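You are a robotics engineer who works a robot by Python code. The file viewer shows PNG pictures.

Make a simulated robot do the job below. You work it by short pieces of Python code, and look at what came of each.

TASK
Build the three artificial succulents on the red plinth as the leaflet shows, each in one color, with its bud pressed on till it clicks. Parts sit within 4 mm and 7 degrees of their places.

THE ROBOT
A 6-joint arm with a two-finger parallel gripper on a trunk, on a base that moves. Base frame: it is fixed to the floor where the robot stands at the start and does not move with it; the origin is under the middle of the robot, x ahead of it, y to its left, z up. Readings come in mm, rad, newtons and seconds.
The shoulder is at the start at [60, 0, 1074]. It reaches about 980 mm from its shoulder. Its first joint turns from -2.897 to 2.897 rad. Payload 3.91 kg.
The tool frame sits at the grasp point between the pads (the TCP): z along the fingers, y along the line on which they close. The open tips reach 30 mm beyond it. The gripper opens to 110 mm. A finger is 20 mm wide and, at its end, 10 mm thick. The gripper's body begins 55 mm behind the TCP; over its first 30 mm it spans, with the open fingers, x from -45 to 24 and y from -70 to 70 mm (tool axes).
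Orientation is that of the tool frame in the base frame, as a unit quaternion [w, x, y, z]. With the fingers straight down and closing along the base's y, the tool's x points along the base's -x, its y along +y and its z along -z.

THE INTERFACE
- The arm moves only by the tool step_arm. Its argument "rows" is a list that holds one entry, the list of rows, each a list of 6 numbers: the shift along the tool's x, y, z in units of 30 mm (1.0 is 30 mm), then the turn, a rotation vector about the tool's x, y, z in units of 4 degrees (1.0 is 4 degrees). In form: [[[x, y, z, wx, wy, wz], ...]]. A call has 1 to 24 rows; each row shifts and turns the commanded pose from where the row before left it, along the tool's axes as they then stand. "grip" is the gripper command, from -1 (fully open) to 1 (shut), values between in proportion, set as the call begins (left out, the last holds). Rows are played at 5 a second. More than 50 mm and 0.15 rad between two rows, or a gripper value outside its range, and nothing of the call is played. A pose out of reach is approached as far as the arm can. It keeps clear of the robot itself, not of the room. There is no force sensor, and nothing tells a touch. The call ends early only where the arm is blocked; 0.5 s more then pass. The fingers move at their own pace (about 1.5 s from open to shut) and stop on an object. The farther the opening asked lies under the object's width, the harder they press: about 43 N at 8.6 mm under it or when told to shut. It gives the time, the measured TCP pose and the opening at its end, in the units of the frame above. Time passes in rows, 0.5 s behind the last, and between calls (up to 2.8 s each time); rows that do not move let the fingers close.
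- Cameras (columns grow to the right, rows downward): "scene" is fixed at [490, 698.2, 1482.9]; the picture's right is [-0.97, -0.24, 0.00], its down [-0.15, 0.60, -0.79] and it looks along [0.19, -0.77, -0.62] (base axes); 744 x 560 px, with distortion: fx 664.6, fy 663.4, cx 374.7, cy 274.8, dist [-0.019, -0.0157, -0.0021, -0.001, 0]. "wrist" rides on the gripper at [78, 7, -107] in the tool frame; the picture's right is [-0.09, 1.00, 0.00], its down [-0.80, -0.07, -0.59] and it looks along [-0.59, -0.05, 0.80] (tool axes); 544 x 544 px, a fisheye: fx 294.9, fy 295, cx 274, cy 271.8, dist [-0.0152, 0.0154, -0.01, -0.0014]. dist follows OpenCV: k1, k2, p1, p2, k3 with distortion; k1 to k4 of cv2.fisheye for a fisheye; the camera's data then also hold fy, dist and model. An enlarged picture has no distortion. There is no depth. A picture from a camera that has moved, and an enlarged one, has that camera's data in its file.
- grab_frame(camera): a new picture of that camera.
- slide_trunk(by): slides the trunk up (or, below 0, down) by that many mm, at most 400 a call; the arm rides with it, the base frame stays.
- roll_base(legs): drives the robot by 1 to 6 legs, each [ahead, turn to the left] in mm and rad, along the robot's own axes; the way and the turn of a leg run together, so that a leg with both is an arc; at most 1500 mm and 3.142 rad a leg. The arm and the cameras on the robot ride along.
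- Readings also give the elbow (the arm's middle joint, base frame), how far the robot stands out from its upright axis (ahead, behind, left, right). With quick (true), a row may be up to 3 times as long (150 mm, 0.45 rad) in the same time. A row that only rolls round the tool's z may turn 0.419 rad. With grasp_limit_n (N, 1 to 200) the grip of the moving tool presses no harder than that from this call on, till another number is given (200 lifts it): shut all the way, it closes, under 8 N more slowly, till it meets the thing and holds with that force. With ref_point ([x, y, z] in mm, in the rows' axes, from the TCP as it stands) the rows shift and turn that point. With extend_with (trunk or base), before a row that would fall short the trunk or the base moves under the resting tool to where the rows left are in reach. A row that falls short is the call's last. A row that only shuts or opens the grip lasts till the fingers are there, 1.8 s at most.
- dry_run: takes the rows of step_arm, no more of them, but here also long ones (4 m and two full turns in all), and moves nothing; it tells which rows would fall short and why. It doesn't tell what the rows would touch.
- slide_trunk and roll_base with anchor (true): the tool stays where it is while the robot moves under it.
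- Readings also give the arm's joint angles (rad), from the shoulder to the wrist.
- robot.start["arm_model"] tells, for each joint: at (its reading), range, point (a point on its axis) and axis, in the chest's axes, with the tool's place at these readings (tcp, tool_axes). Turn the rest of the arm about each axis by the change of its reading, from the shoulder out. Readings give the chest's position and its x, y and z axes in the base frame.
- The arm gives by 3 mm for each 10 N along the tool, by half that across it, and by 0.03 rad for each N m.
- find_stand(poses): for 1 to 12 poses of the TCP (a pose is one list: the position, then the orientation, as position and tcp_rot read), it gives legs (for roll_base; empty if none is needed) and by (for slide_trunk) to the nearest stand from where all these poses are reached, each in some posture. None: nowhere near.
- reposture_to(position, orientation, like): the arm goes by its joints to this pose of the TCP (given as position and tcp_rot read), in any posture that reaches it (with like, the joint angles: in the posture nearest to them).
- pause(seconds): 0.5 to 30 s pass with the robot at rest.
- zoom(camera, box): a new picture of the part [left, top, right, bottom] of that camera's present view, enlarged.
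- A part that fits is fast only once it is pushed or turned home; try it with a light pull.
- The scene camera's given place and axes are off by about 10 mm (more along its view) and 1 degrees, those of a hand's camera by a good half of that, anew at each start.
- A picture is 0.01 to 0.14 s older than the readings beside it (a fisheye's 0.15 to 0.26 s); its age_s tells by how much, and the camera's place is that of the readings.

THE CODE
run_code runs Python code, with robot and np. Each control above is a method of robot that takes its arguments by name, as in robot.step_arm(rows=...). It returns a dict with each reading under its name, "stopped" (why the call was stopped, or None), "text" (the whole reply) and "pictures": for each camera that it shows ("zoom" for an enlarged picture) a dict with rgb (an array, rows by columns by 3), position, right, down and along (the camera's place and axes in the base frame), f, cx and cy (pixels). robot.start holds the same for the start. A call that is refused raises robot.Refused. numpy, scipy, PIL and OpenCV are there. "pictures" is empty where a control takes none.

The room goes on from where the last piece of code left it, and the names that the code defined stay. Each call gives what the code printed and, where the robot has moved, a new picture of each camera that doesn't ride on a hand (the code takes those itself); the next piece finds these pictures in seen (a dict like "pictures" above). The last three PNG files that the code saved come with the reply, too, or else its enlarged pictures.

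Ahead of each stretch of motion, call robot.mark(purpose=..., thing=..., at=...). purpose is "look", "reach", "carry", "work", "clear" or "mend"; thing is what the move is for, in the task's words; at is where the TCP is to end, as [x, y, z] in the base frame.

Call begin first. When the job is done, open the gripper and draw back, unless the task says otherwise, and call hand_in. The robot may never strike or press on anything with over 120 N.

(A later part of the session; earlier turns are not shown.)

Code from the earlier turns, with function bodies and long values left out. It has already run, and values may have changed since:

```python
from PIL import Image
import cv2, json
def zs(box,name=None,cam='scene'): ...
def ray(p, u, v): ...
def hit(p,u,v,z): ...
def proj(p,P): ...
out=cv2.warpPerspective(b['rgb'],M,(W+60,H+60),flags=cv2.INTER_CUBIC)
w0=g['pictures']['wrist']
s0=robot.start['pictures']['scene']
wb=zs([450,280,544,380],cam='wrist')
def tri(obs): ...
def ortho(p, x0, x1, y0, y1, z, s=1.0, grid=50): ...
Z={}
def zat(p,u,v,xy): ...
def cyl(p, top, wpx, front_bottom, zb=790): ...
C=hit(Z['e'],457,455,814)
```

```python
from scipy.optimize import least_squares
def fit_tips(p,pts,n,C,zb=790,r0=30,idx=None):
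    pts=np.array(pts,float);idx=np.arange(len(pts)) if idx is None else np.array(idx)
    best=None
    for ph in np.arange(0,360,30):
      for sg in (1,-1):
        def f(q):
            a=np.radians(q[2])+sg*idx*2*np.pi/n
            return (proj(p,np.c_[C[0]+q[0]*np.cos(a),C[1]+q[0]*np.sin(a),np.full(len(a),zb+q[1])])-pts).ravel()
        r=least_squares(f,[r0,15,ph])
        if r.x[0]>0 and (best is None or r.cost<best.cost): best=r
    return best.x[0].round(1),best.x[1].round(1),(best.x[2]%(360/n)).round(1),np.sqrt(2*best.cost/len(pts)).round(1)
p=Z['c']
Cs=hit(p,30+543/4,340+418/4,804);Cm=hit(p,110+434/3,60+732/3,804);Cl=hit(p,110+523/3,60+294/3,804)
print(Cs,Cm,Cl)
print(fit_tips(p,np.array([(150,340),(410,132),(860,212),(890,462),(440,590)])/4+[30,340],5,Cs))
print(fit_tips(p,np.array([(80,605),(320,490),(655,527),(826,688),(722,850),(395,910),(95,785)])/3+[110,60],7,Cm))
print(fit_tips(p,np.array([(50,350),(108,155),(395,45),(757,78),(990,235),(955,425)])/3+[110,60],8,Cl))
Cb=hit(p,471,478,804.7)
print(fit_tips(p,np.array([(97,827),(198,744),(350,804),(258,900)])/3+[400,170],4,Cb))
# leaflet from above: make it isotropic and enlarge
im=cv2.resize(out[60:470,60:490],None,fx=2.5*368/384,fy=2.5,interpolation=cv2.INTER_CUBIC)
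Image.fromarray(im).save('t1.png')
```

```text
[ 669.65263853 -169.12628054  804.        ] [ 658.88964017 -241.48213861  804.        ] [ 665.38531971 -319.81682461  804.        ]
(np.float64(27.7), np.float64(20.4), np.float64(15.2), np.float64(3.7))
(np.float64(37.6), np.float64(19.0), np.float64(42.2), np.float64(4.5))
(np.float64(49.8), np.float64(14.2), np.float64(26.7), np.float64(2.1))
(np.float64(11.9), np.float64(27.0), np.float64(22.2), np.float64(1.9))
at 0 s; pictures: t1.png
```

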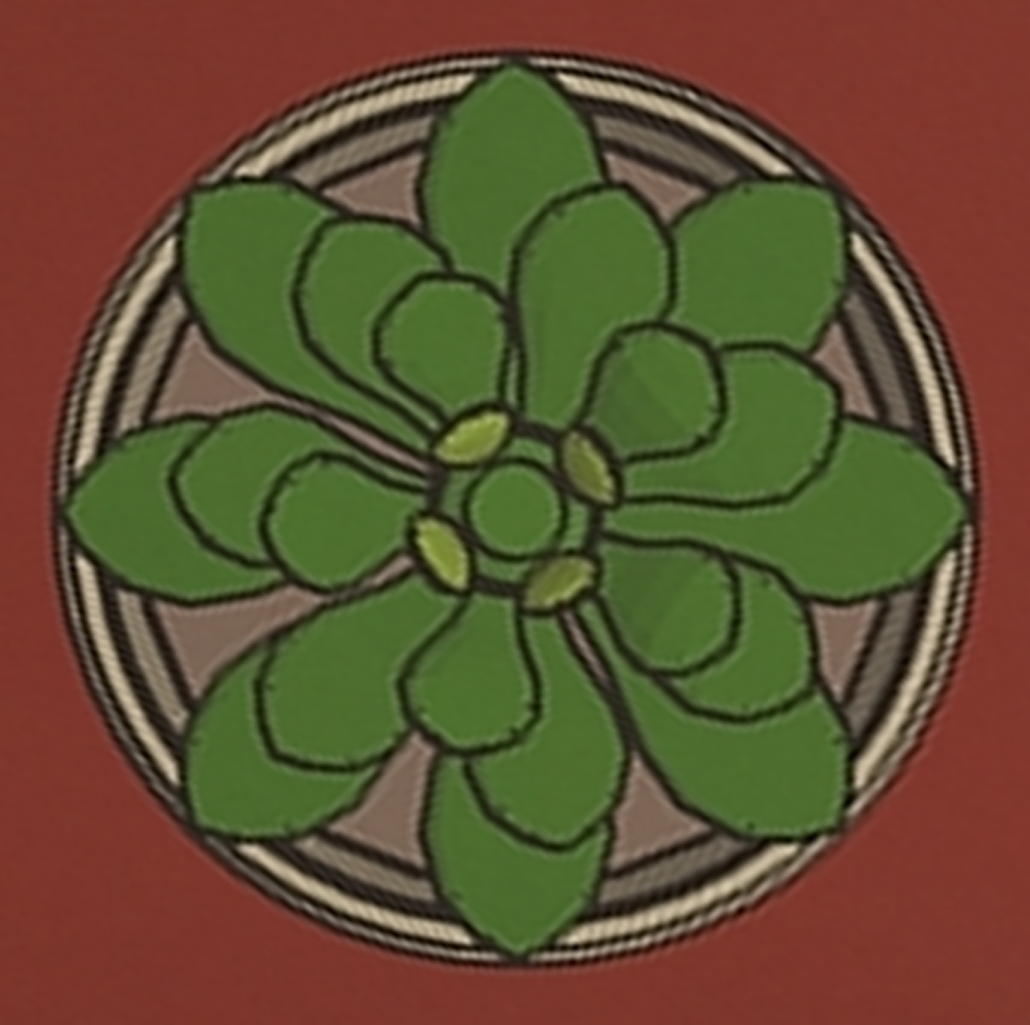

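```python
from scipy.spatial.transform import Rotation as Rot
print(robot.start['position'],robot.start['tcp_rot'],robot.start['joint angles'],robot.start['width'])
def q2R(q): return Rot.from_quat([q[1],q[2],q[3],q[0]]).as_matrix()
R0=q2R(robot.start['tcp_rot']);P0=np.array(robot.start['position'])
print(R0.T@(w0['position']-P0),R0.T@w0['right'],R0.T@w0['down'],R0.T@w0['along'])
fl=zs([85,215,195,325],cam='wrist');fr=zs([355,198,465,308],cam='wrist')
def draw(p,polys,scale=2,col=(255,255,0),name='t1.png',im=None):
    if im is None: im=cv2.resize(p['rgb'],None,fx=scale,fy=scale,interpolation=cv2.INTER_CUBIC)
    for P in polys:
        uv=(proj(p,P)+.5)*scale-.5
        cv2.polylines(im,[np.round(uv*16).astype(np.int32)],False,col,1,cv2.LINE_AA,4)
    if name: Image.fromarray(im).save(name)
    return im
for p,sg,n in ((fl,-1,'t1.png'),(fr,1,'t2.png')):
    p=dict(p);p['rgb']=(255*(p['rgb']/255.)**0.55).astype(np.uint8)
    pad=np.array([[10,55*sg,-30],[10,55*sg,30],[-10,55*sg,30],[-10,55*sg,-30]])
    draw(p,[pad@R0.T+P0],name=n)
g=zs([625,20,744,140])
Image.fromarray(g['rgb']).save('t3.png')
```

```text
[277.0, -381.0, 1067.6] [0.001, 0.0, 1.0, -0.001] [1.052, 0.201, 0.0, 1.995, 0.0, 0.946, -1.052] 109.9
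[  76.98743383    5.88743383 -106.36617487] [-0.08840322  0.99609678 -0.00251539] [-0.80198725 -0.07268725 -0.59275303] [-0.59059071 -0.05049071  0.80528538]
at 0 s; pictures: t1.png, t2.png, t3.png
```

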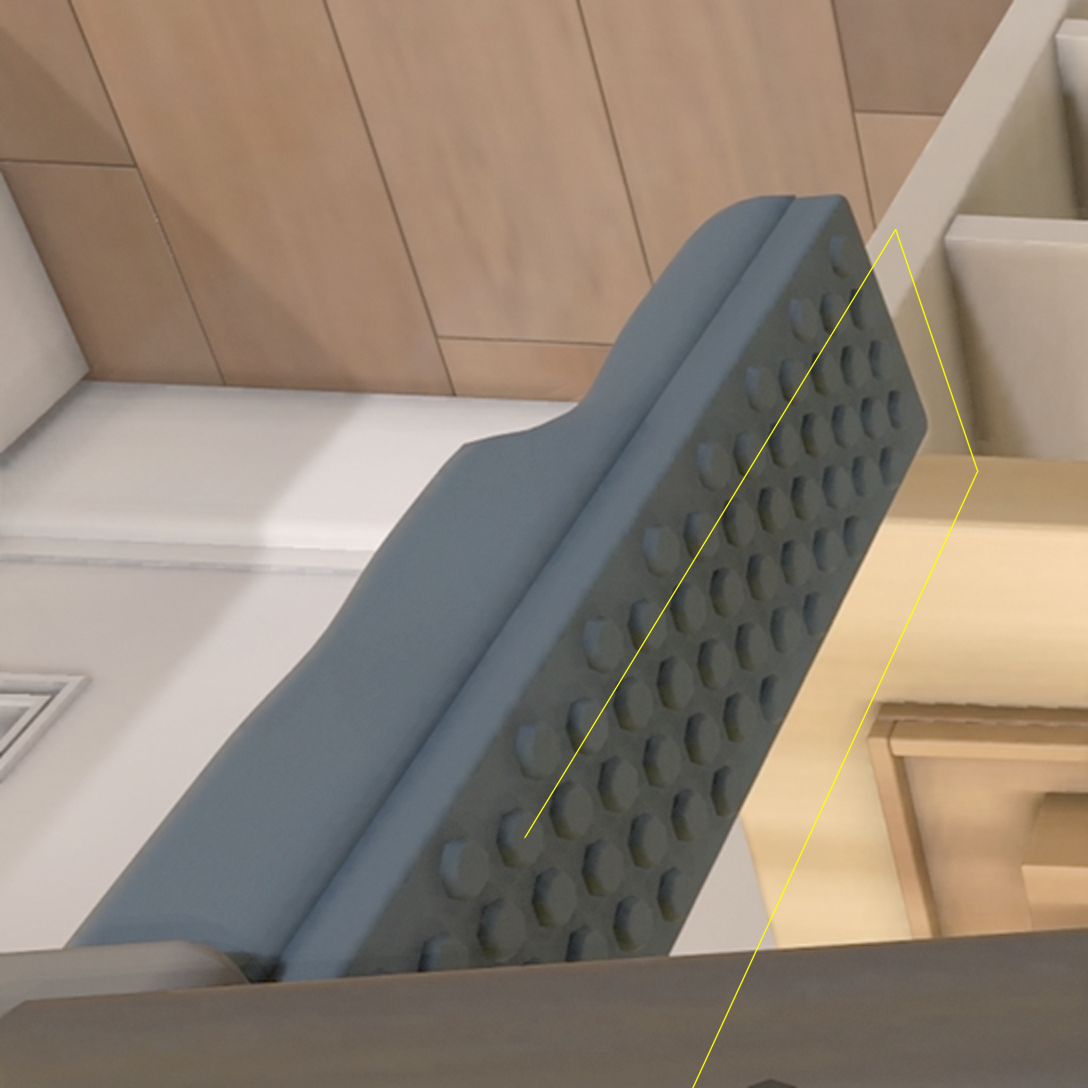

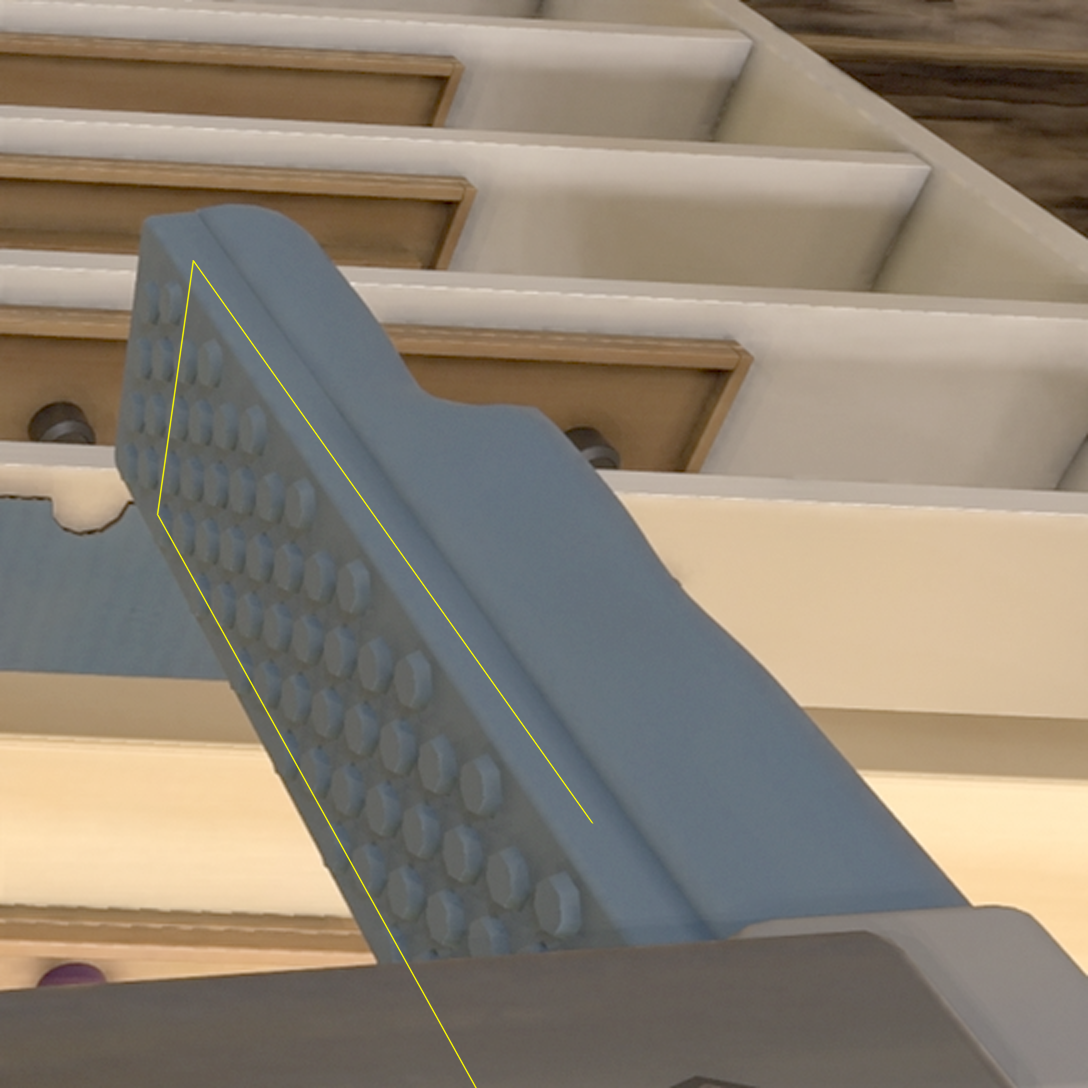

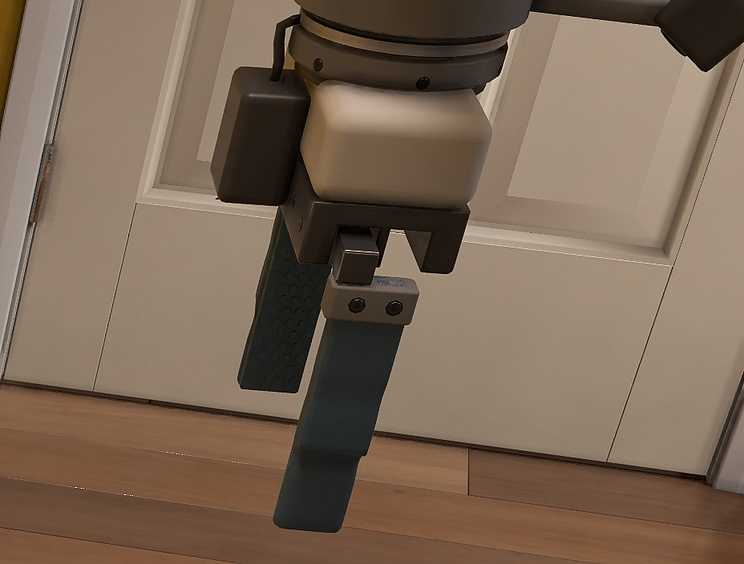

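```python
# nominal mount (tool frame)
t_nom=np.array([78,7,-107.]); 
Rc_nom=np.array([R0.T@w0['right'],R0.T@w0['down'],R0.T@w0['along']]).T
U,_,Vt=np.linalg.svd(Rc_nom);Rc_nom=U@Vt
def toolcam(p,q):
    Rc=Rot.from_rotvec(q[3:6]).as_matrix()@Rc_nom
    d=dict(p);d.update(position=t_nom+q[:3],right=Rc[:,0],down=Rc[:,1],along=Rc[:,2]);return d
def linedist(p,A,B,uv):
    a,b=proj(p,[A,B]);t=(b-a)/np.linalg.norm(b-a);return t[0]*(uv[1]-a[1])-t[1]*(uv[0]-a[0])
h=lambda u,v:(np.array([u,v])+.5)/2-.5
def fingres(q,hw=55.,hx=10.,tz=30.):
    r=[]
    for p,sg,c1,c2,e1,e2 in ((fl,-1,h(843,195),h(931,427),h(350,975),h(670,953)),(fr,1,h(144,216),h(112,462),h(625,945),h(380,962))):
        pc=toolcam(p,q);y=hw*sg
        r+=list(proj(pc,[hx,y,tz])[0]-c1)+list(proj(pc,[-hx,y,tz])[0]-c2)
        r+=[linedist(pc,[hx,y,tz],[hx,y,-20],e1),linedist(pc,[-hx,y,tz],[-hx,y,-20],e2)]
    return np.array(r)
r=least_squares(lambda q:np.r_[fingres(q,q[6],q[7],q[8])/1.0,q[:3]/5,q[3:6]/0.01,(q[6]-55.3)/0.5,(q[7]-10)/0.5,(q[8]-30)/.3],np.r_[np.zeros(6),55,10,30])
print(r.x.round(4),r.fun.round(1));qW=r.x[:6].copy()
pts=dict(pot1=hit(Z['e'],317,151,853),pot2=hit(Z['d'],595,170,853),pot3=hit(Z['d'],290,119,853),tealS=hit(Z['a'],153,393,804),budT=hit(Z['c'],471,478,805),pL=np.array([758,282,806]),stem=hit(Z['e'],543,292,814))
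th=-0.148
for u,v in ((225,-130),(225,-150),(225,-170)):
    B=np.array([u*np.cos(th)-v*np.sin(th),u*np.sin(th)+v*np.cos(th)]);S=B+60*np.array([np.cos(th),np.sin(th)])
    print(B.round(),{k:int(np.linalg.norm(P[:2]-S)) for k,P in pts.items()})
print(pts)
```

```text
[-1.44410e+00  2.68140e+00 -5.74400e-01  3.00000e-04 -1.54000e-02
  6.30000e-03  5.53771e+01  9.55940e+00  3.00021e+01] [ 0.8  0.4 -1.  -0.4 -0.5  0.8 -0.3  0.6  0.6 -0.7  0.7 -1.1 -0.3  0.5
 -0.1  0.  -1.5  0.6  0.2 -0.9  0. ]
[ 203. -162.] {'pot1': 520, 'pot2': 615, 'pot3': 716, 'tealS': 636, 'budT': 321, 'pL': 670, 'stem': 451}
[ 200. -182.] {'pot1': 509, 'pot2': 606, 'pot3': 708, 'tealS': 638, 'budT': 324, 'pL': 686, 'stem': 438}
[ 197. -201.] {'pot1': 498, 'pot2': 597, 'pot3': 701, 'tealS': 641, 'budT': 329, 'pL': 702, 'stem': 425}
{'pot1': array([ 636.41950274, -533.22943097,  853.        ]), 'pot2': array([ 750.37780891, -546.5734681 ,  853.        ]), 'pot3': array([ 864.53965589, -560.08318696,  853.        ]), 'tealS': array([ 898.67685083, -199.5245134 ,  804.        ]), 'budT': array([ 584.03511791, -172.91239573,  805.        ]), 'pL': array([758, 282, 806]), 'stem': array([ 549.14785289, -519.56187599,  814.        ])}
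at 0 s; pictures: none, as the robot has not moved
```

```python
robot.mark(purpose='reach',thing='pot',at=[418,-600,1068])
r=robot.roll_base(legs=[[0,-1.329],[286.8,1.181]])
print(r['text']); last=r
```

```text
time: 6.8
position: [420.0, -614.0, 1068.7]
tcp_rot: [0.001, 0.072, 0.997, 0.0]
width: 109.9
joint angles: [1.052, 0.201, 0.0, 1.995, 0.002, 0.948, -1.054]
elbow: [300.2, -316.5, 1457.4]
trunk travel left (down, up): [-499.0, 111.0]
robot x, y, heading: [198.6, -196.0, -0.148]
stands out: [333.0, 260.0, 263.0, 451.0]
chest position: [200.0, -197.8, 1073.9]
chest axes: [[0.9896, -0.1439, -0.0003], [0.1439, 0.9896, -0.0003], [0.0003, 0.0002, 1.0]]
at 7 s; pictures: scene
```

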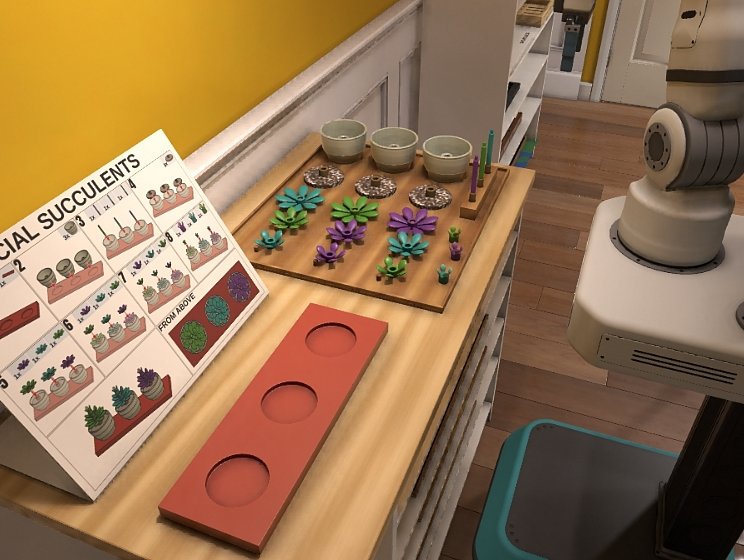

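```python
def meta(p): return {k:v for k,v in p.items() if k!='rgb'}
VIEWS=[dict(P=P0,R=R0,w=w0,width=109.9,joints=robot.start['joint angles'])]
def snap(show=True):
    g=robot.grab_frame(camera='wrist');w=g['pictures']['wrist']
    P=np.array(last['position']);R=q2R(last['tcp_rot'])
    VIEWS.append(dict(P=P,R=R,w=w,width=last['width'],joints=last['joint angles']))
    Rc=np.array([w['right'],w['down'],w['along']]).T
    print('view',len(VIEWS)-1,'mount',(R.T@(w['position']-P)).round(1),(1000*Rot.from_matrix(R.T@Rc@Rc_nom.T).as_rotvec()).round(1))
    if show: Image.fromarray(w['rgb']).resize((1088,1088),Image.LANCZOS).save('w.png')
    return w
w1=snap()
g1=zs([520,0,644,93]);Image.fromarray(g1['rgb']).save('t1.png')
print(g.keys())
```

```text
view 1 mount [  77.     6.6 -105.3] [ 2.2 -1.1 -2.7]
dict_keys(['position', 'right', 'down', 'along', 'f', 'cx', 'cy', 'age_s', 'rgb'])
at 7 s; pictures: w.png, t1.png
```

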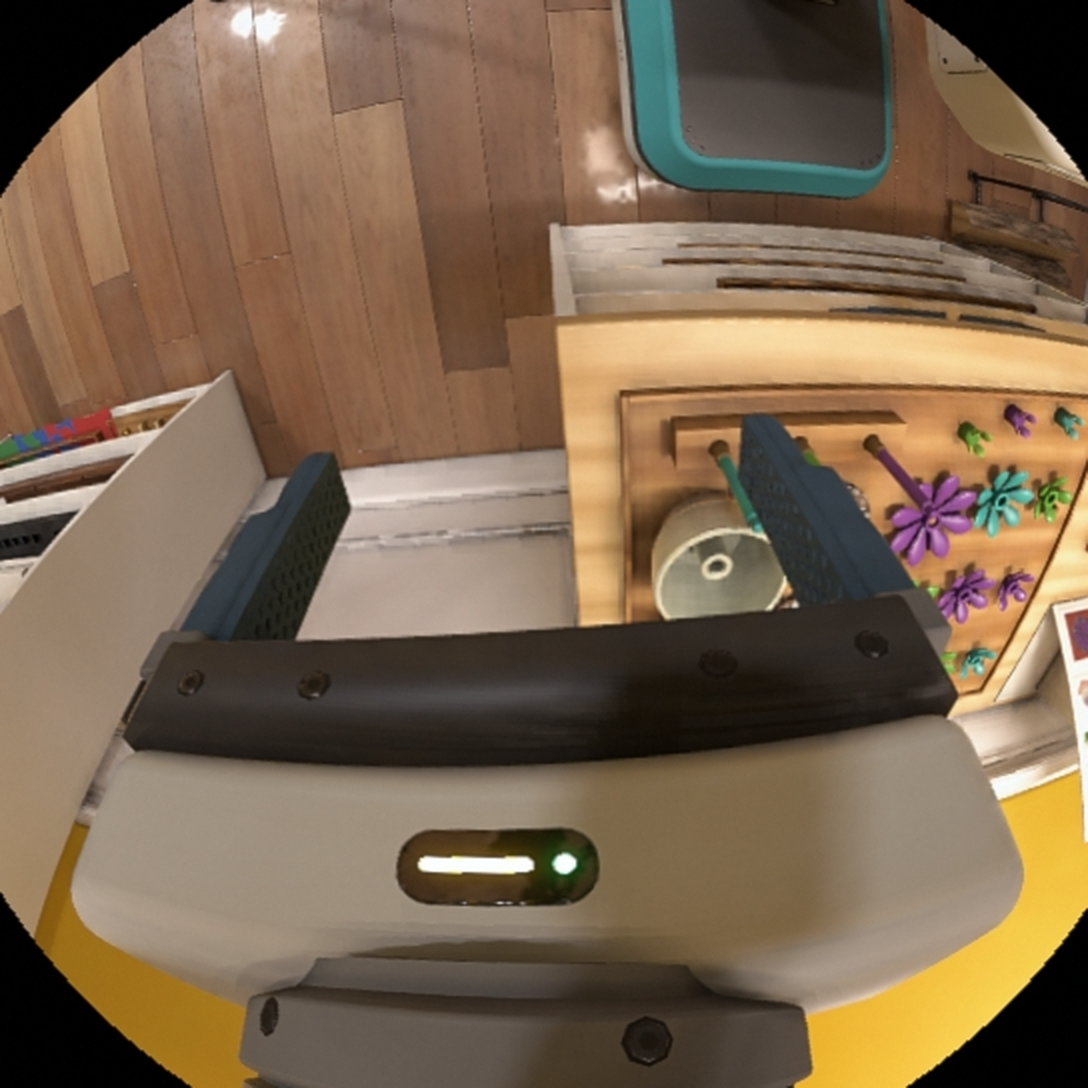

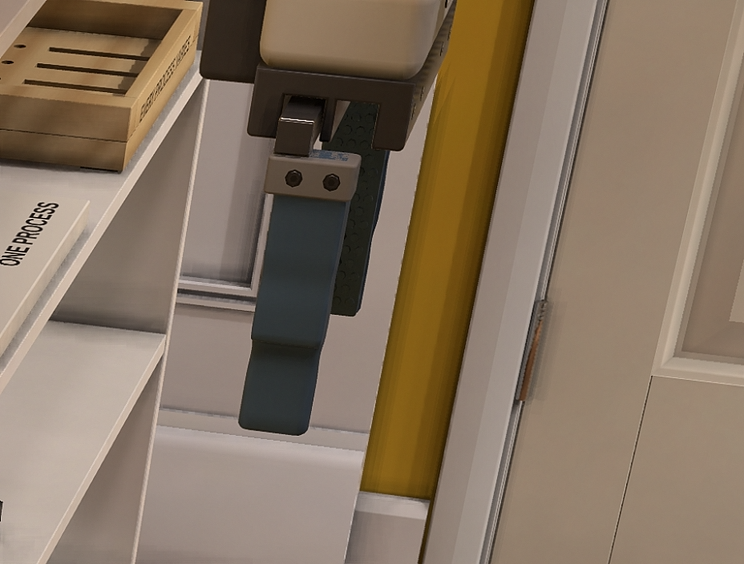

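```python
from scipy.ndimage import map_coordinates, gaussian_filter
def circ(C,r,n=90,a0=0,a1=360,end=True):
    a=np.radians(np.linspace(a0,a1,n,endpoint=end));return np.c_[C[0]+r*np.cos(a),C[1]+r*np.sin(a),np.full(n,C[2])]
def fitc(p,C,r,search=(8,4,2.5),n=120,free_r=True,mask=None,sig=0.9,pol=0):
    img=gaussian_filter((p['rgb']/255.)**0.7,(sig,sig,0));q=np.array([C[0],C[1],r],float);z=C[2];H,W=img.shape[:2]
    ang=np.linspace(0,2*np.pi,n,endpoint=False)
    for s in search:
        P=circ([q[0],q[1],z],q[2],n,end=False);uv=proj(p,P)
        t=np.roll(uv,-1,0)-np.roll(uv,1,0);t/=np.linalg.norm(t,axis=1)[:,None];nr=np.c_[t[:,1],-t[:,0]]
        if np.mean(np.sum(nr*(uv-uv.mean(0)),1))<0: nr=-nr
        d=np.arange(-s-1,s+1.01,0.25);S=uv[:,None]+nr[:,None]*d[None,:,None]
        pr=np.stack([map_coordinates(img[...,k],[S[...,1],S[...,0]],order=1,mode='nearest') for k in range(3)],-1)
        df=pr[:,4:]-pr[:,:-4];gm=np.linalg.norm(df,axis=2);dd=d[2:-2]
        if pol: gm=gm*(np.sign(df.sum(2))==pol)
        gw=gm*np.exp(-.5*(dd/(1.2*s))**2);k=gw.argmax(1);st=gm[np.arange(n),k]
        E=uv+nr*dd[k][:,None]
        ok=(st>0.012)&(k>0)&(k<len(dd)-1)&(E[:,0]>2)&(E[:,0]<W-3)&(E[:,1]>2)&(E[:,1]<H-3)
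        if mask is not None: ok&=mask(np.degrees(ang),E)
        if ok.sum()<10: return None
        def f(x):
            rr=x[2] if free_r else r
            return np.sum((proj(p,circ([x[0],x[1],z],rr,n,end=False))-E)*nr,1)[ok]
        res=least_squares(f,q,loss='cauchy',f_scale=max(0.5,s/5));q=res.x.copy()
        if not free_r:q[2]=r
    return dict(C=np.array([q[0],q[1],z]),r=q[2],inl=float((np.abs(res.fun)<1).sum()/n),E=E[ok],p=p)
def zoom_at(full,cam,P,half):
    P=np.array(P,float);c=proj(full,P)[0]
    dist=np.linalg.norm(P-full['position']);hp=half*full['f']/dist
    H,W=full['rgb'].shape[:2]
    hx=max(hp*W/H,W/12);hy=max(hp,H/12)
    cx=np.clip(c[0],hx,W-hx);cy=np.clip(c[1],hy,H-hy)
    return zs([int(round(cx-hx)),int(round(cy-hy)),int(round(cx+hx)),int(round(cy+hy))],cam=cam)
def tile(f,size=300,extra=()):
    p=f['p'];uv=proj(p,circ(f['C'],f['r']));c=uv.mean(0);hs=max(np.abs(uv-c).max()*1.5,20);s=size/(2*hs)
    M=np.array([[s,0,size/2-s*c[0]],[0,s,size/2-s*c[1]]]);im=cv2.warpAffine(p['rgb'],M,(size,size),flags=cv2.INTER_CUBIC)
    im=np.ascontiguousarray((255*(im/255.)**0.8).astype(np.uint8))
    for P in [circ(f['C'],f['r'],36)]+list(extra):
        for x in proj(p,P)@M[:,:2].T+M[:,2]: cv2.circle(im,tuple(np.round(x*16).astype(int)),14,(255,255,0),-1,cv2.LINE_AA,4)
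    return im
def sheet(fs,name='t1.png',cols=5,size=280):
    T=[]
    for k,f in fs.items():
        im=tile(f,size) if f else np.zeros((size,size,3),np.uint8);cv2.putText(im,str(k),(3,14),0,0.5,(255,255,255),1);T.append(im)
    cols=min(cols,len(T))
    while len(T)%cols:T.append(np.zeros((size,size,3),np.uint8))
    Image.fromarray(np.vstack([np.hstack(T[i:i+cols]) for i in range(0,len(T),cols)])).save(name)
Z['p']=zs([170,420,310,540]);Z['q']=zs([250,310,390,430])
init=dict(St=('a',153,393,804,9.5),Mg=('a',268,271,804,9.5),Lt=('a',331,139,804,9.5),Sp=('b',148,416,804,9.5),Mp=('b',252,284,804,9.5),Lg=('b',299,146,804,9.5),
 Sg=('c',166,444,804,9.5),Mt=('c',255,304,804,9.5),Lp=('c',284,158,804,9.5),D1=('e',223,388,813,10),D2=('d',484,414,813,10),D3=('d',170,356,813,10),
 pot1=('e',317,151,853,50),pot2=('d',595,170,853,50),pot3=('d',290,119,853,50))
FS={}
for k,(zn,u,v,z,rr) in init.items():
    FS[k]=fitc(Z[zn],hit(Z[zn],u,v,z),rr,search=(4,3,2))
for k,zn,uv in (('pL','p',(237.5,481.5)),('pM','q',(289,402)),('pR','q',(331,339))):
    FS[k]=fitc(Z[zn],hit(s0,*uv,806),37.5,search=(10,4,2))
for k,f in FS.items(): print(k,f['C'].round(1),round(f['r'],2),f['inl'])
sheet(FS,cols=6,size=250)
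```

```text
St [ 899.  -198.8  804. ] 9.45 1.0
Mg [ 888.  -270.1  804. ] 9.52 0.975
Lt [ 893.9 -348.1  804. ] 9.41 0.925
Sp [ 784.5 -184.1  804. ] 9.41 0.9833333333333333
Mp [ 773.4 -256.1  804. ] 9.41 0.9916666666666667
Lg [ 779.8 -334.   804. ] 9.46 0.9583333333333334
Sg [ 669.8 -169.2  804. ] 9.48 0.9916666666666667
Mt [ 658.9 -241.4  804. ] 9.43 0.9416666666666667
Lp [ 665.5 -320.   804. ] 9.48 0.9166666666666666
D1 [ 650.7 -427.2  813. ] 9.95 0.9083333333333333
D2 [ 764.8 -440.9  813. ] 9.92 0.8833333333333333
D3 [ 879.1 -454.8  813. ] 10.05 0.8833333333333333
pot1 [ 636.7 -534.   853. ] 50.72 0.9166666666666666
pot2 [ 750.9 -547.5  853. ] 50.47 0.8333333333333334
pot3 [ 865.1 -560.9  853. ] 50.47 0.9416666666666667
pL [759.4 280.4 806. ] 37.58 0.8916666666666667
pM [740.1 150.7 806. ] 37.44 0.9083333333333333
pR [720.9  22.  806. ] 37.3 0.8666666666666667
at 7 s; pictures: t1.png
```

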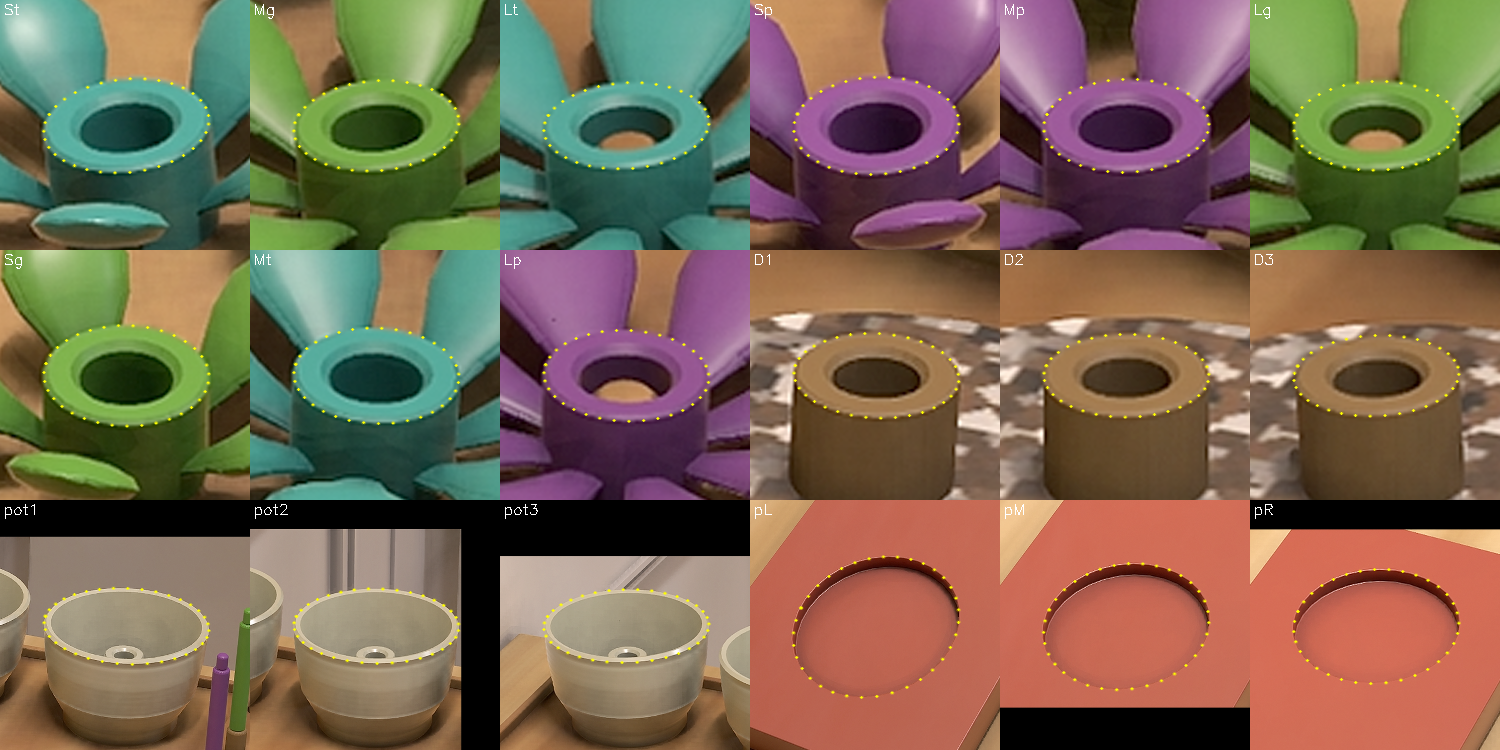

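```python
def camR(p):
    M=np.array([p['right'],p['down'],p['along']],float).T;U,_,Vt=np.linalg.svd(M);return U@Vt
def rv(x): return Rot.from_rotvec(x).as_matrix()
OBS=[]  # (view, name, bearing in camera, sigma rad)
def addobs(view,name,p,P=None,uv=None,sig_mm=0.2):
    d=(np.array(P)-p['position']) if P is not None else ray(p,*uv)*np.linalg.norm(LM[name]-p['position'])
    L=np.linalg.norm(d);b=np.linalg.solve(np.array([p['right'],p['down'],p['along']],float).T,d);b/=np.linalg.norm(b)
    OBS[:]=[o for o in OBS if not(o[0]==view and o[1]==name)]
    OBS.append((view,name,b,np.hypot(sig_mm/L,0.0002)))
LM={k:f['C'].copy() for k,f in FS.items()};RAD={k:f['r'] for k,f in FS.items()}
GRP={k:('hub' if k[0] in 'SML' else 'disc' if k[0]=='D' else 'pot' if k.startswith('pot') else 'pocket') for k in LM}
for k,f in FS.items(): addobs('s',k,f['p'],f['C'])
qS=np.zeros(6);DV={}
def nominal():
    t=np.mean([v['R'].T@(v['w']['position']-v['P']) for v in VIEWS],0)
    R=Rot.from_matrix([v['R'].T@camR(v['w']) for v in VIEWS]).mean().as_matrix()
    n=len(VIEWS);t=(t*n+t_nom*4)/(n+4);return t,R
NOM=nominal()
def toolpose(i,dv=None):
    v=VIEWS[i];R=camR(v['w'])@NOM[1].T;P=v['w']['position']-R@NOM[0]
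    if dv is None: dv=DV.get(i,np.zeros(6))
    return P+dv[:3],rv(dv[3:])@R
def campose(i,q=None,dv=None):
    if i=='s':
        q=qS if q is None else q;return s0['position']+q[:3],rv(q[3:])@camR(s0)
    q=qW if q is None else q;P,R=toolpose(i,dv);return P+R@(t_nom+q[:3]),R@rv(q[3:6])@Rc_nom
def cal(p,i):
    o,R=campose(i);d=dict(p);d.update(position=o,right=R[:,0],down=R[:,1],along=R[:,2]);return d
FING=[]  # extra finger observations
SV=[0.4,0.0012];EXTRA=[]
def solve(verbose=True):
    global qW,qS,NOM,FG
    NOM=nominal()
    names=sorted({o[1] for o in OBS});views=sorted({o[0] for o in OBS if o[0]!='s'});groups=sorted({GRP.get(n,n) for n in names})
    gz={g:np.mean([LM[n][2] for n in names if GRP.get(n,n)==g]) for g in groups}
    x0=np.r_[qW,qS,55.3,9.6,30,np.concatenate([DV.get(i,np.zeros(6)) for i in views]),np.concatenate([LM[n][:2] for n in names]),[gz[g] for g in groups]]
    iv=15;il=iv+6*len(views);ig=il+2*len(names)
    ov=[o[0] for o in OBS];on=np.array([names.index(o[1]) for o in OBS]);B=np.array([o[2] for o in OBS]);S=np.array([o[3] for o in OBS])
    gi=np.array([groups.index(GRP.get(n,n)) for n in names]);vi=np.array([len(views) if v=='s' else views.index(v) for v in ov])
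    TP=[toolpose(i,np.zeros(6)) for i in views];TPp=np.array([t[0] for t in TP]);TPr=np.array([t[1] for t in TP])
    def un(x): return np.c_[x[il:ig].reshape(-1,2),x[ig:][gi]]
    def ob(x):
        dv=x[iv:il].reshape(-1,6);R=Rot.from_rotvec(dv[:,3:]).as_matrix()@TPr
        O=TPp+dv[:,:3]+R@(t_nom+x[:3]);Rc=R@(rv(x[3:6])@Rc_nom);so,sR=campose('s',x[6:12])
        O=np.vstack([O,so]);Rc=np.concatenate([Rc,sR[None]])
        d=np.einsum('nij,ni->nj',Rc[vi],un(x)[on]-O[vi]);L=np.linalg.norm(d,axis=1)
        return (d/L[:,None]-B),L
    def f(x):
        dv=x[iv:il].reshape(-1,6);e,L=ob(x)
        r=[(e/S[:,None]).ravel(),fingres(x[:6],*x[12:15])/1.5,x[:3]/5,x[3:6]/.01,x[6:9]/12,x[9:12]/.017,[(x[12]-55.3)/.5,(x[13]-9.8)/.4,(x[14]-30)/.3],(dv[:,:3]/SV[0]).ravel(),(dv[:,3:]/SV[1]).ravel(),(x[ig:]-x0[ig:])/30]
        for fn in EXTRA: r.append(fn(x))
        return np.concatenate(r)
    res=least_squares(f,x0,loss='soft_l1',f_scale=2,x_scale='jac');x=res.x
    qW=x[:6].copy();qS=x[6:12].copy();FG=x[12:15].copy()
    for j,i in enumerate(views):DV[i]=x[iv+6*j:iv+6*j+6].copy()
    for n,P in zip(names,un(x)):LM[n]=P
    e,L=ob(x);em=np.linalg.norm(e,axis=1)*L
    if verbose:
        print('qW',qW[:3].round(2),(qW[3:]*1e3).round(1),'qS',qS[:3].round(1),(qS[3:]*1e3).round(1),'fing',FG.round(2),'cost',round(res.cost,1),'rms mm',np.sqrt(np.mean(em**2)).round(2))
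        print('z',{g:round(z,1) for g,z in zip(groups,x[ig:].tolist())})
        print('worst',[(OBS[j][0],OBS[j][1],round(float(em[j]),2)) for j in np.argsort(-em)[:5]])
        for i in views[-4:]:print(' dv',i,DV[i][:3].round(2),(DV[i][3:]*1e3).round(1))
def look(names,search=(10,5,2.5),half=None,view=None,add=True,show=True,**kw):
    i=len(VIEWS)-1 if view is None else view;full=s0 if i=='s' else VIEWS[i]['w'];F={}
    for k in names:
        p=cal(zoom_at(cal(full,i),'scene' if i=='s' else 'wrist',LM[k],half or RAD[k]*1.5+6),i)
        f=fitc(p,LM[k],RAD[k],search=search,**kw);F[k]=f
        if f:
            print(k,'d',(f['C']-LM[k])[:2].round(2),'r',round(f['r'],2),'inl',round(f['inl'],2))
            if add and f['inl']>0.45: addobs(i,k,p,f['C'])
    if show: sheet(F)
    return F
F={}
for k,uv in (('pL',(363,274)),('pM',(209,269))):
    p=cal(wb,0);F['0'+k]=f=fitc(p,hit(p,*uv,806),37.5,search=(4,2));addobs(0,k,p,f['C'],sig_mm=0.8)
for k,uv in dict(pot1=(721,578),Lp=(932,521),Mt=(1003,503),Sg=(1054,499),Mp=(969,598),Sp=(1019,590),St=(977,662)).items():
    pf=cal(w1,1);C=hit(pf,uv[0]/2-.25,uv[1]/2-.25,LM[k][2]);p=cal(zoom_at(pf,'wrist',C,RAD[k]*1.5),1)
    F[k]=f=fitc(p,C,RAD[k],search=(10,5,2.5),free_r=(k=='pot1'));print(k,(f['C']-LM[k]).round(1),f['r'],f['inl'])
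sheet(F)
```

```text
pot1 [15.3  1.3  0. ] 51.18102802519256 0.39166666666666666
Lp [16.4  6.3  0. ] 9.482837825579294 0.675
Mt [16.2 10.5  0. ] 9.433752234677405 0.7583333333333333
Sg [16.6 17.5  0. ] 9.476043433480275 0.35
Mp [21.2  8.7  0. ] 9.411575046136406 0.5583333333333333
Sp [23.2 23.6  0. ] 9.412517391550358 0.4083333333333333
St [24.9  8.4  0. ] 9.450126184808505 0.75
at 7 s; pictures: t1.png
```

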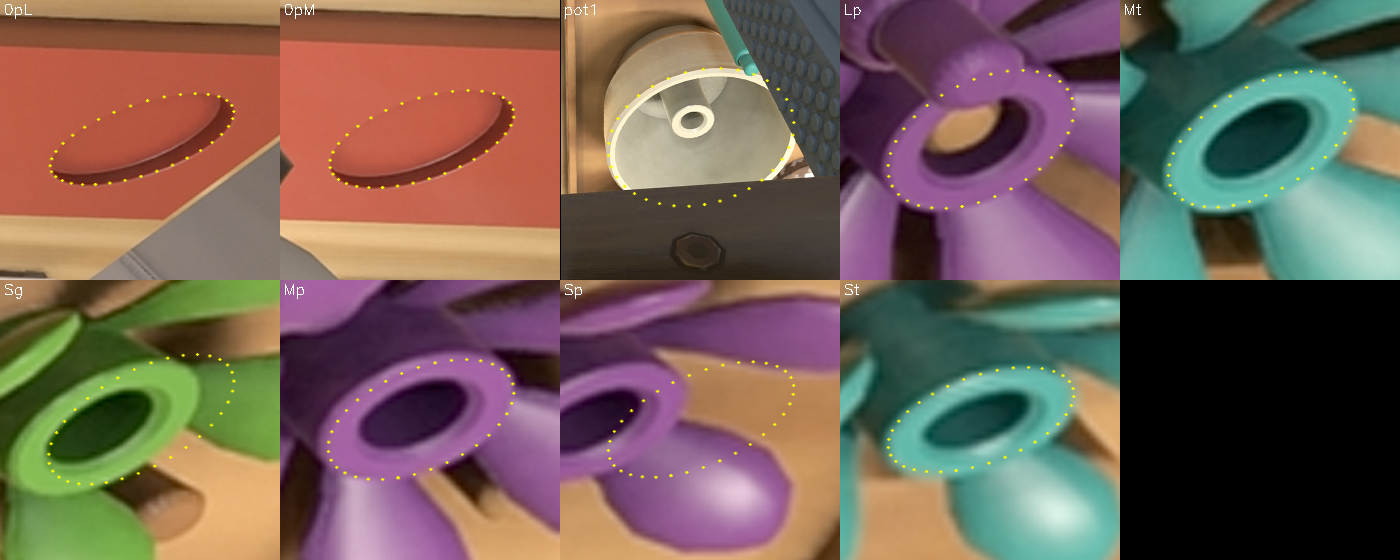

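```python
def coarse(p,C,rs,rng=8,step=0.5,n=60):
    img=gaussian_filter((p['rgb']/255.)**0.7,(1.5,1.5,0));gy,gx=np.gradient(img,axis=(0,1));H,W=img.shape[:2]
    g=np.arange(-rng,rng+.01,step);D=np.array([(a,b,0) for a in g for b in g]);sc=np.zeros(len(D))
    for r,dz in rs:
        P=circ(np.array(C)+[0,0,dz],r,n,end=False);uv=proj(p,P);t=np.roll(uv,-1,0)-np.roll(uv,1,0);t/=np.linalg.norm(t,axis=1)[:,None]
        U=proj(p,(P[None]+D[:,None]).reshape(-1,3)).reshape(len(D),n,2);ins=(U[...,0]>0)&(U[...,0]<W-1)&(U[...,1]>0)&(U[...,1]<H-1)
        x=np.clip(np.round(U[...,0]).astype(int),0,W-1);y=np.clip(np.round(U[...,1]).astype(int),0,H-1)
        m=np.linalg.norm(gx[y,x]*t[None,:,1,None]-gy[y,x]*t[None,:,0,None],axis=2)
        sc+=(np.sqrt(np.minimum(m,0.04))*ins).mean(1)
    return np.array(C)+D[sc.argmax()]
def rings(k):
    if k[0] in 'SMLD' : return [(RAD[k],0),(5.3,-1)]
    if k.startswith('pot'): return [(RAD[k],0),(RAD[k]-3,0)]
    return [(RAD[k],0)]
def look(names,rng=3,search=(4,2.5),half=None,view=None,add=True,show=True,**kw):
    i=len(VIEWS)-1 if view is None else view;full=s0 if i=='s' else VIEWS[i]['w'];F={}
    for k in names:
        p=cal(zoom_at(cal(full,i),'scene' if i=='s' else 'wrist',LM[k],half or RAD[k]*1.3+6+rng),i)
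        C=coarse(p,LM[k],rings(k),rng,max(rng/14,0.2))
        f=fitc(p,C,RAD[k],search=search,**kw);F[k]=f
        if f:
            print(k,'d',(f['C']-LM[k])[:2].round(2),'r',round(f['r'],2),'inl',round(f['inl'],2))
            if add and f['inl']>0.4: addobs(i,k,p,f['C'])
    if show: sheet(F)
    return F
for k in ('Lp','Mt','St'): addobs(1,k,F[k]['p'],F[k]['C'],sig_mm=.5)
solve()
F=look(['pot1','Lp','Mt','Sg','Mp','Sp','St'],rng=7)
solve()
for k in LM:print(k,LM[k].round(1))
```

```text
qW [-1.47  2.57 -0.56] [ -0.1 -15.2   5.7] qS [ 6.7 -4.7  0.5] [-8.4 -5.6 -6.3] fing [55.36  9.56 30.01] cost 3.9 rms mm 0.07
z {'disc': 813.0, 'hub': 818.8, 'pocket': 819.7, 'pot': 853.0}
worst [(1, 'Mt', 0.16), (1, 'Lp', 0.16), (0, 'pL', 0.13), ('s', 'Lp', 0.1), ('s', 'Mt', 0.1)]
 dv 0 [-0.03  0.01 -0.02] [-0.1  0.2  0.2]
 dv 1 [ 0.02 -0.01  0.02] [ 0.1 -0.2 -0.2]
pot1 d [-7.43  5.75] r 50.09 inl 0.13
Lp d [ 0.08 -0.23] r 9.44 inl 0.83
Mt d [0.17 0.32] r 9.52 inl 0.88
Sg d [-0.05  0.39] r 9.43 inl 0.97
Mp d [0.53 0.42] r 9.61 inl 0.95
Sp d [-0.07  0.24] r 9.42 inl 0.88
St d [0.14 0.07] r 9.31 inl 0.85
qW [-1.42  2.5  -0.59] [ -0.5 -15.5   5.4] qS [ 5.6 -6.1 -0.6] [-10.   -5.8  -5.9] fing [55.38  9.57 30.  ] cost 4.2 rms mm 0.07
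z {'disc': 813.0, 'hub': 820.2, 'pocket': 821.0, 'pot': 853.0}
worst [(0, 'pL', 0.2), ('s', 'Lp', 0.15), ('s', 'Mp', 0.15), (1, 'Mp', 0.15), ('s', 'Mt', 0.1)]
 dv 0 [-0.03  0.01 -0.02] [-0.1  0.2  0.3]
 dv 1 [ 0.03 -0.01  0.02] [ 0.2 -0.3 -0.2]
St [ 899.7 -206.5  820.2]
Mg [ 888.9 -278.   820.2]
Lt [ 894.7 -356.8  820.2]
Sp [ 785.9 -190.1  820.2]
Mp [ 775.  -262.2  820.2]
Lg [ 781.1 -340.8  820.2]
Sg [ 672.2 -173.7  820.2]
Mt [ 661.2 -245.8  820.2]
Lp [ 667.5 -325.3  820.2]
D1 [ 656.2 -460.7  813. ]
D2 [ 772.6 -476.7  813. ]
D3 [ 889.4 -493.   813. ]
pot1 [ 641.5 -572.2  853. ]
pot2 [ 758.2 -588.4  853. ]
pot3 [ 875.4 -604.4  853. ]
pL [762.5 272.2 821. ]
pM [743.1 143.6 821. ]
pR [723.7  15.5 821. ]
at 7 s; pictures: t1.png
```

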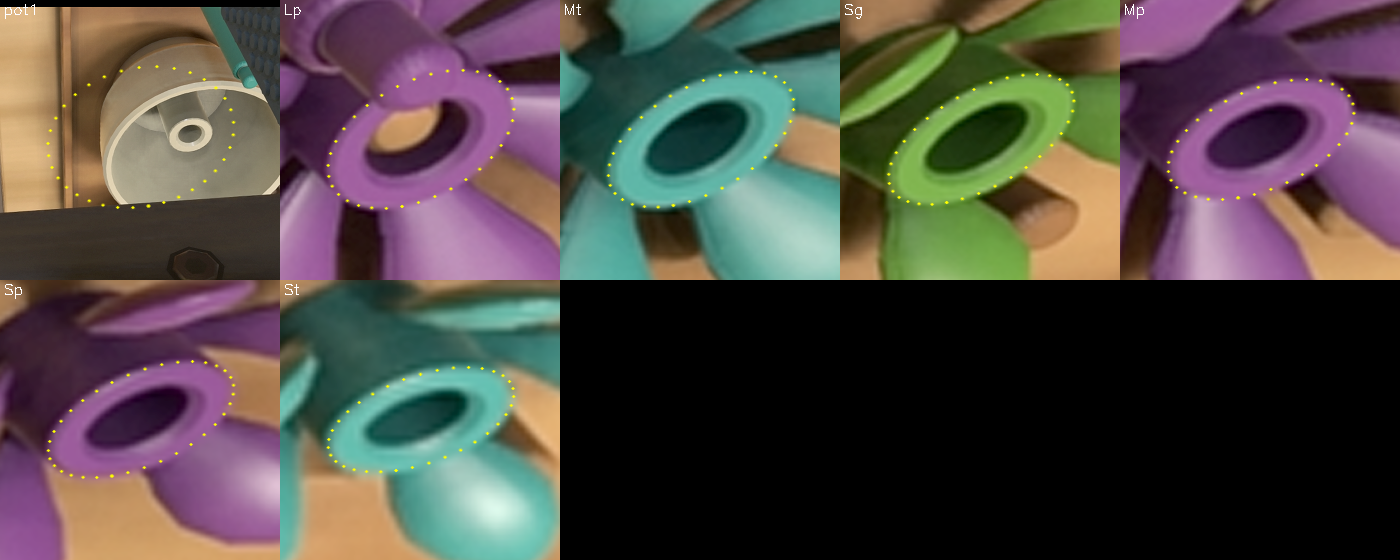

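```python
for k in LM:
    if GRP[k]=='pot':LM[k][2]=869
    if GRP[k]=='disc':LM[k][2]=829
solve(False)
F=look(['pot1'],rng=6,show=False)
solve()
F=look(['pot1','pot2','pot3'],view='s',rng=1,show=False)
F['w']=look(['pot1'],rng=1,show=False)['pot1']
solve();sheet(F,cols=2,size=600)
for k in LM:print(k,LM[k].round(1))
```

```text
pot1 d [1.5 5.6] r 50.76 inl 0.51
qW [-1.43  2.53 -0.61] [ -0.3 -15.3   5.5] qS [ 6.  -5.7 -0.5] [-9.7 -5.9 -6.2] fing [55.38  9.57 30.  ] cost 4.3 rms mm 0.07
z {'disc': 829.0, 'hub': 819.8, 'pocket': 820.6, 'pot': 871.0}
worst [('s', 'Lp', 0.19), (0, 'pL', 0.17), (1, 'Mp', 0.16), ('s', 'Mp', 0.15), ('s', 'Mt', 0.09)]
 dv 0 [-0.03  0.01 -0.02] [-0.1  0.1  0.2]
 dv 1 [ 0.02 -0.01  0.02] [ 0.1 -0.2 -0.2]
pot1 d [ 0.12 -0.06] r 50.65 inl 0.89
pot2 d [0.43 0.04] r 50.67 inl 0.83
pot3 d [ 0.2 -0.3] r 50.61 inl 0.82
pot1 d [-0.15 -0.06] r 50.38 inl 0.51
qW [-1.44  2.54 -0.62] [ -0.2 -15.2   5.6] qS [ 6.2 -5.4 -0.4] [-9.5 -5.9 -6.4] fing [55.38  9.56 30.  ] cost 4.3 rms mm 0.08
z {'disc': 829.0, 'hub': 819.6, 'pocket': 820.4, 'pot': 870.7}
worst [('s', 'Lp', 0.21), (1, 'Mp', 0.16), ('s', 'Mp', 0.16), (0, 'pL', 0.14), ('s', 'Mt', 0.09)]
 dv 0 [-0.03  0.01 -0.02] [-0.1  0.1  0.2]
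 dv 1 [ 0.02 -0.01  0.02] [ 0.1 -0.2 -0.1]
St [ 900.2 -206.3  819.6]
Mg [ 889.3 -277.8  819.6]
Lt [ 895.1 -356.5  819.6]
Sp [ 786.3 -189.8  819.6]
Mp [ 775.3 -261.9  819.6]
Lg [ 781.4 -340.5  819.6]
Sg [ 672.6 -173.3  819.6]
Mt [ 661.5 -245.4  819.6]
Lp [ 667.8 -325.1  819.6]
D1 [ 652.4 -431.7  829. ]
D2 [ 766.  -447.3  829. ]
D3 [ 879.9 -463.3  829. ]
pot1 [ 637.4 -535.   870.7]
pot2 [ 751.2 -550.8  870.7]
pot3 [ 864.7 -566.8  870.7]
pL [763.2 272.7 820.4]
pM [743.7 144.  820.4]
pR [724.2  15.9 820.4]
at 7 s; pictures: t1.png
```

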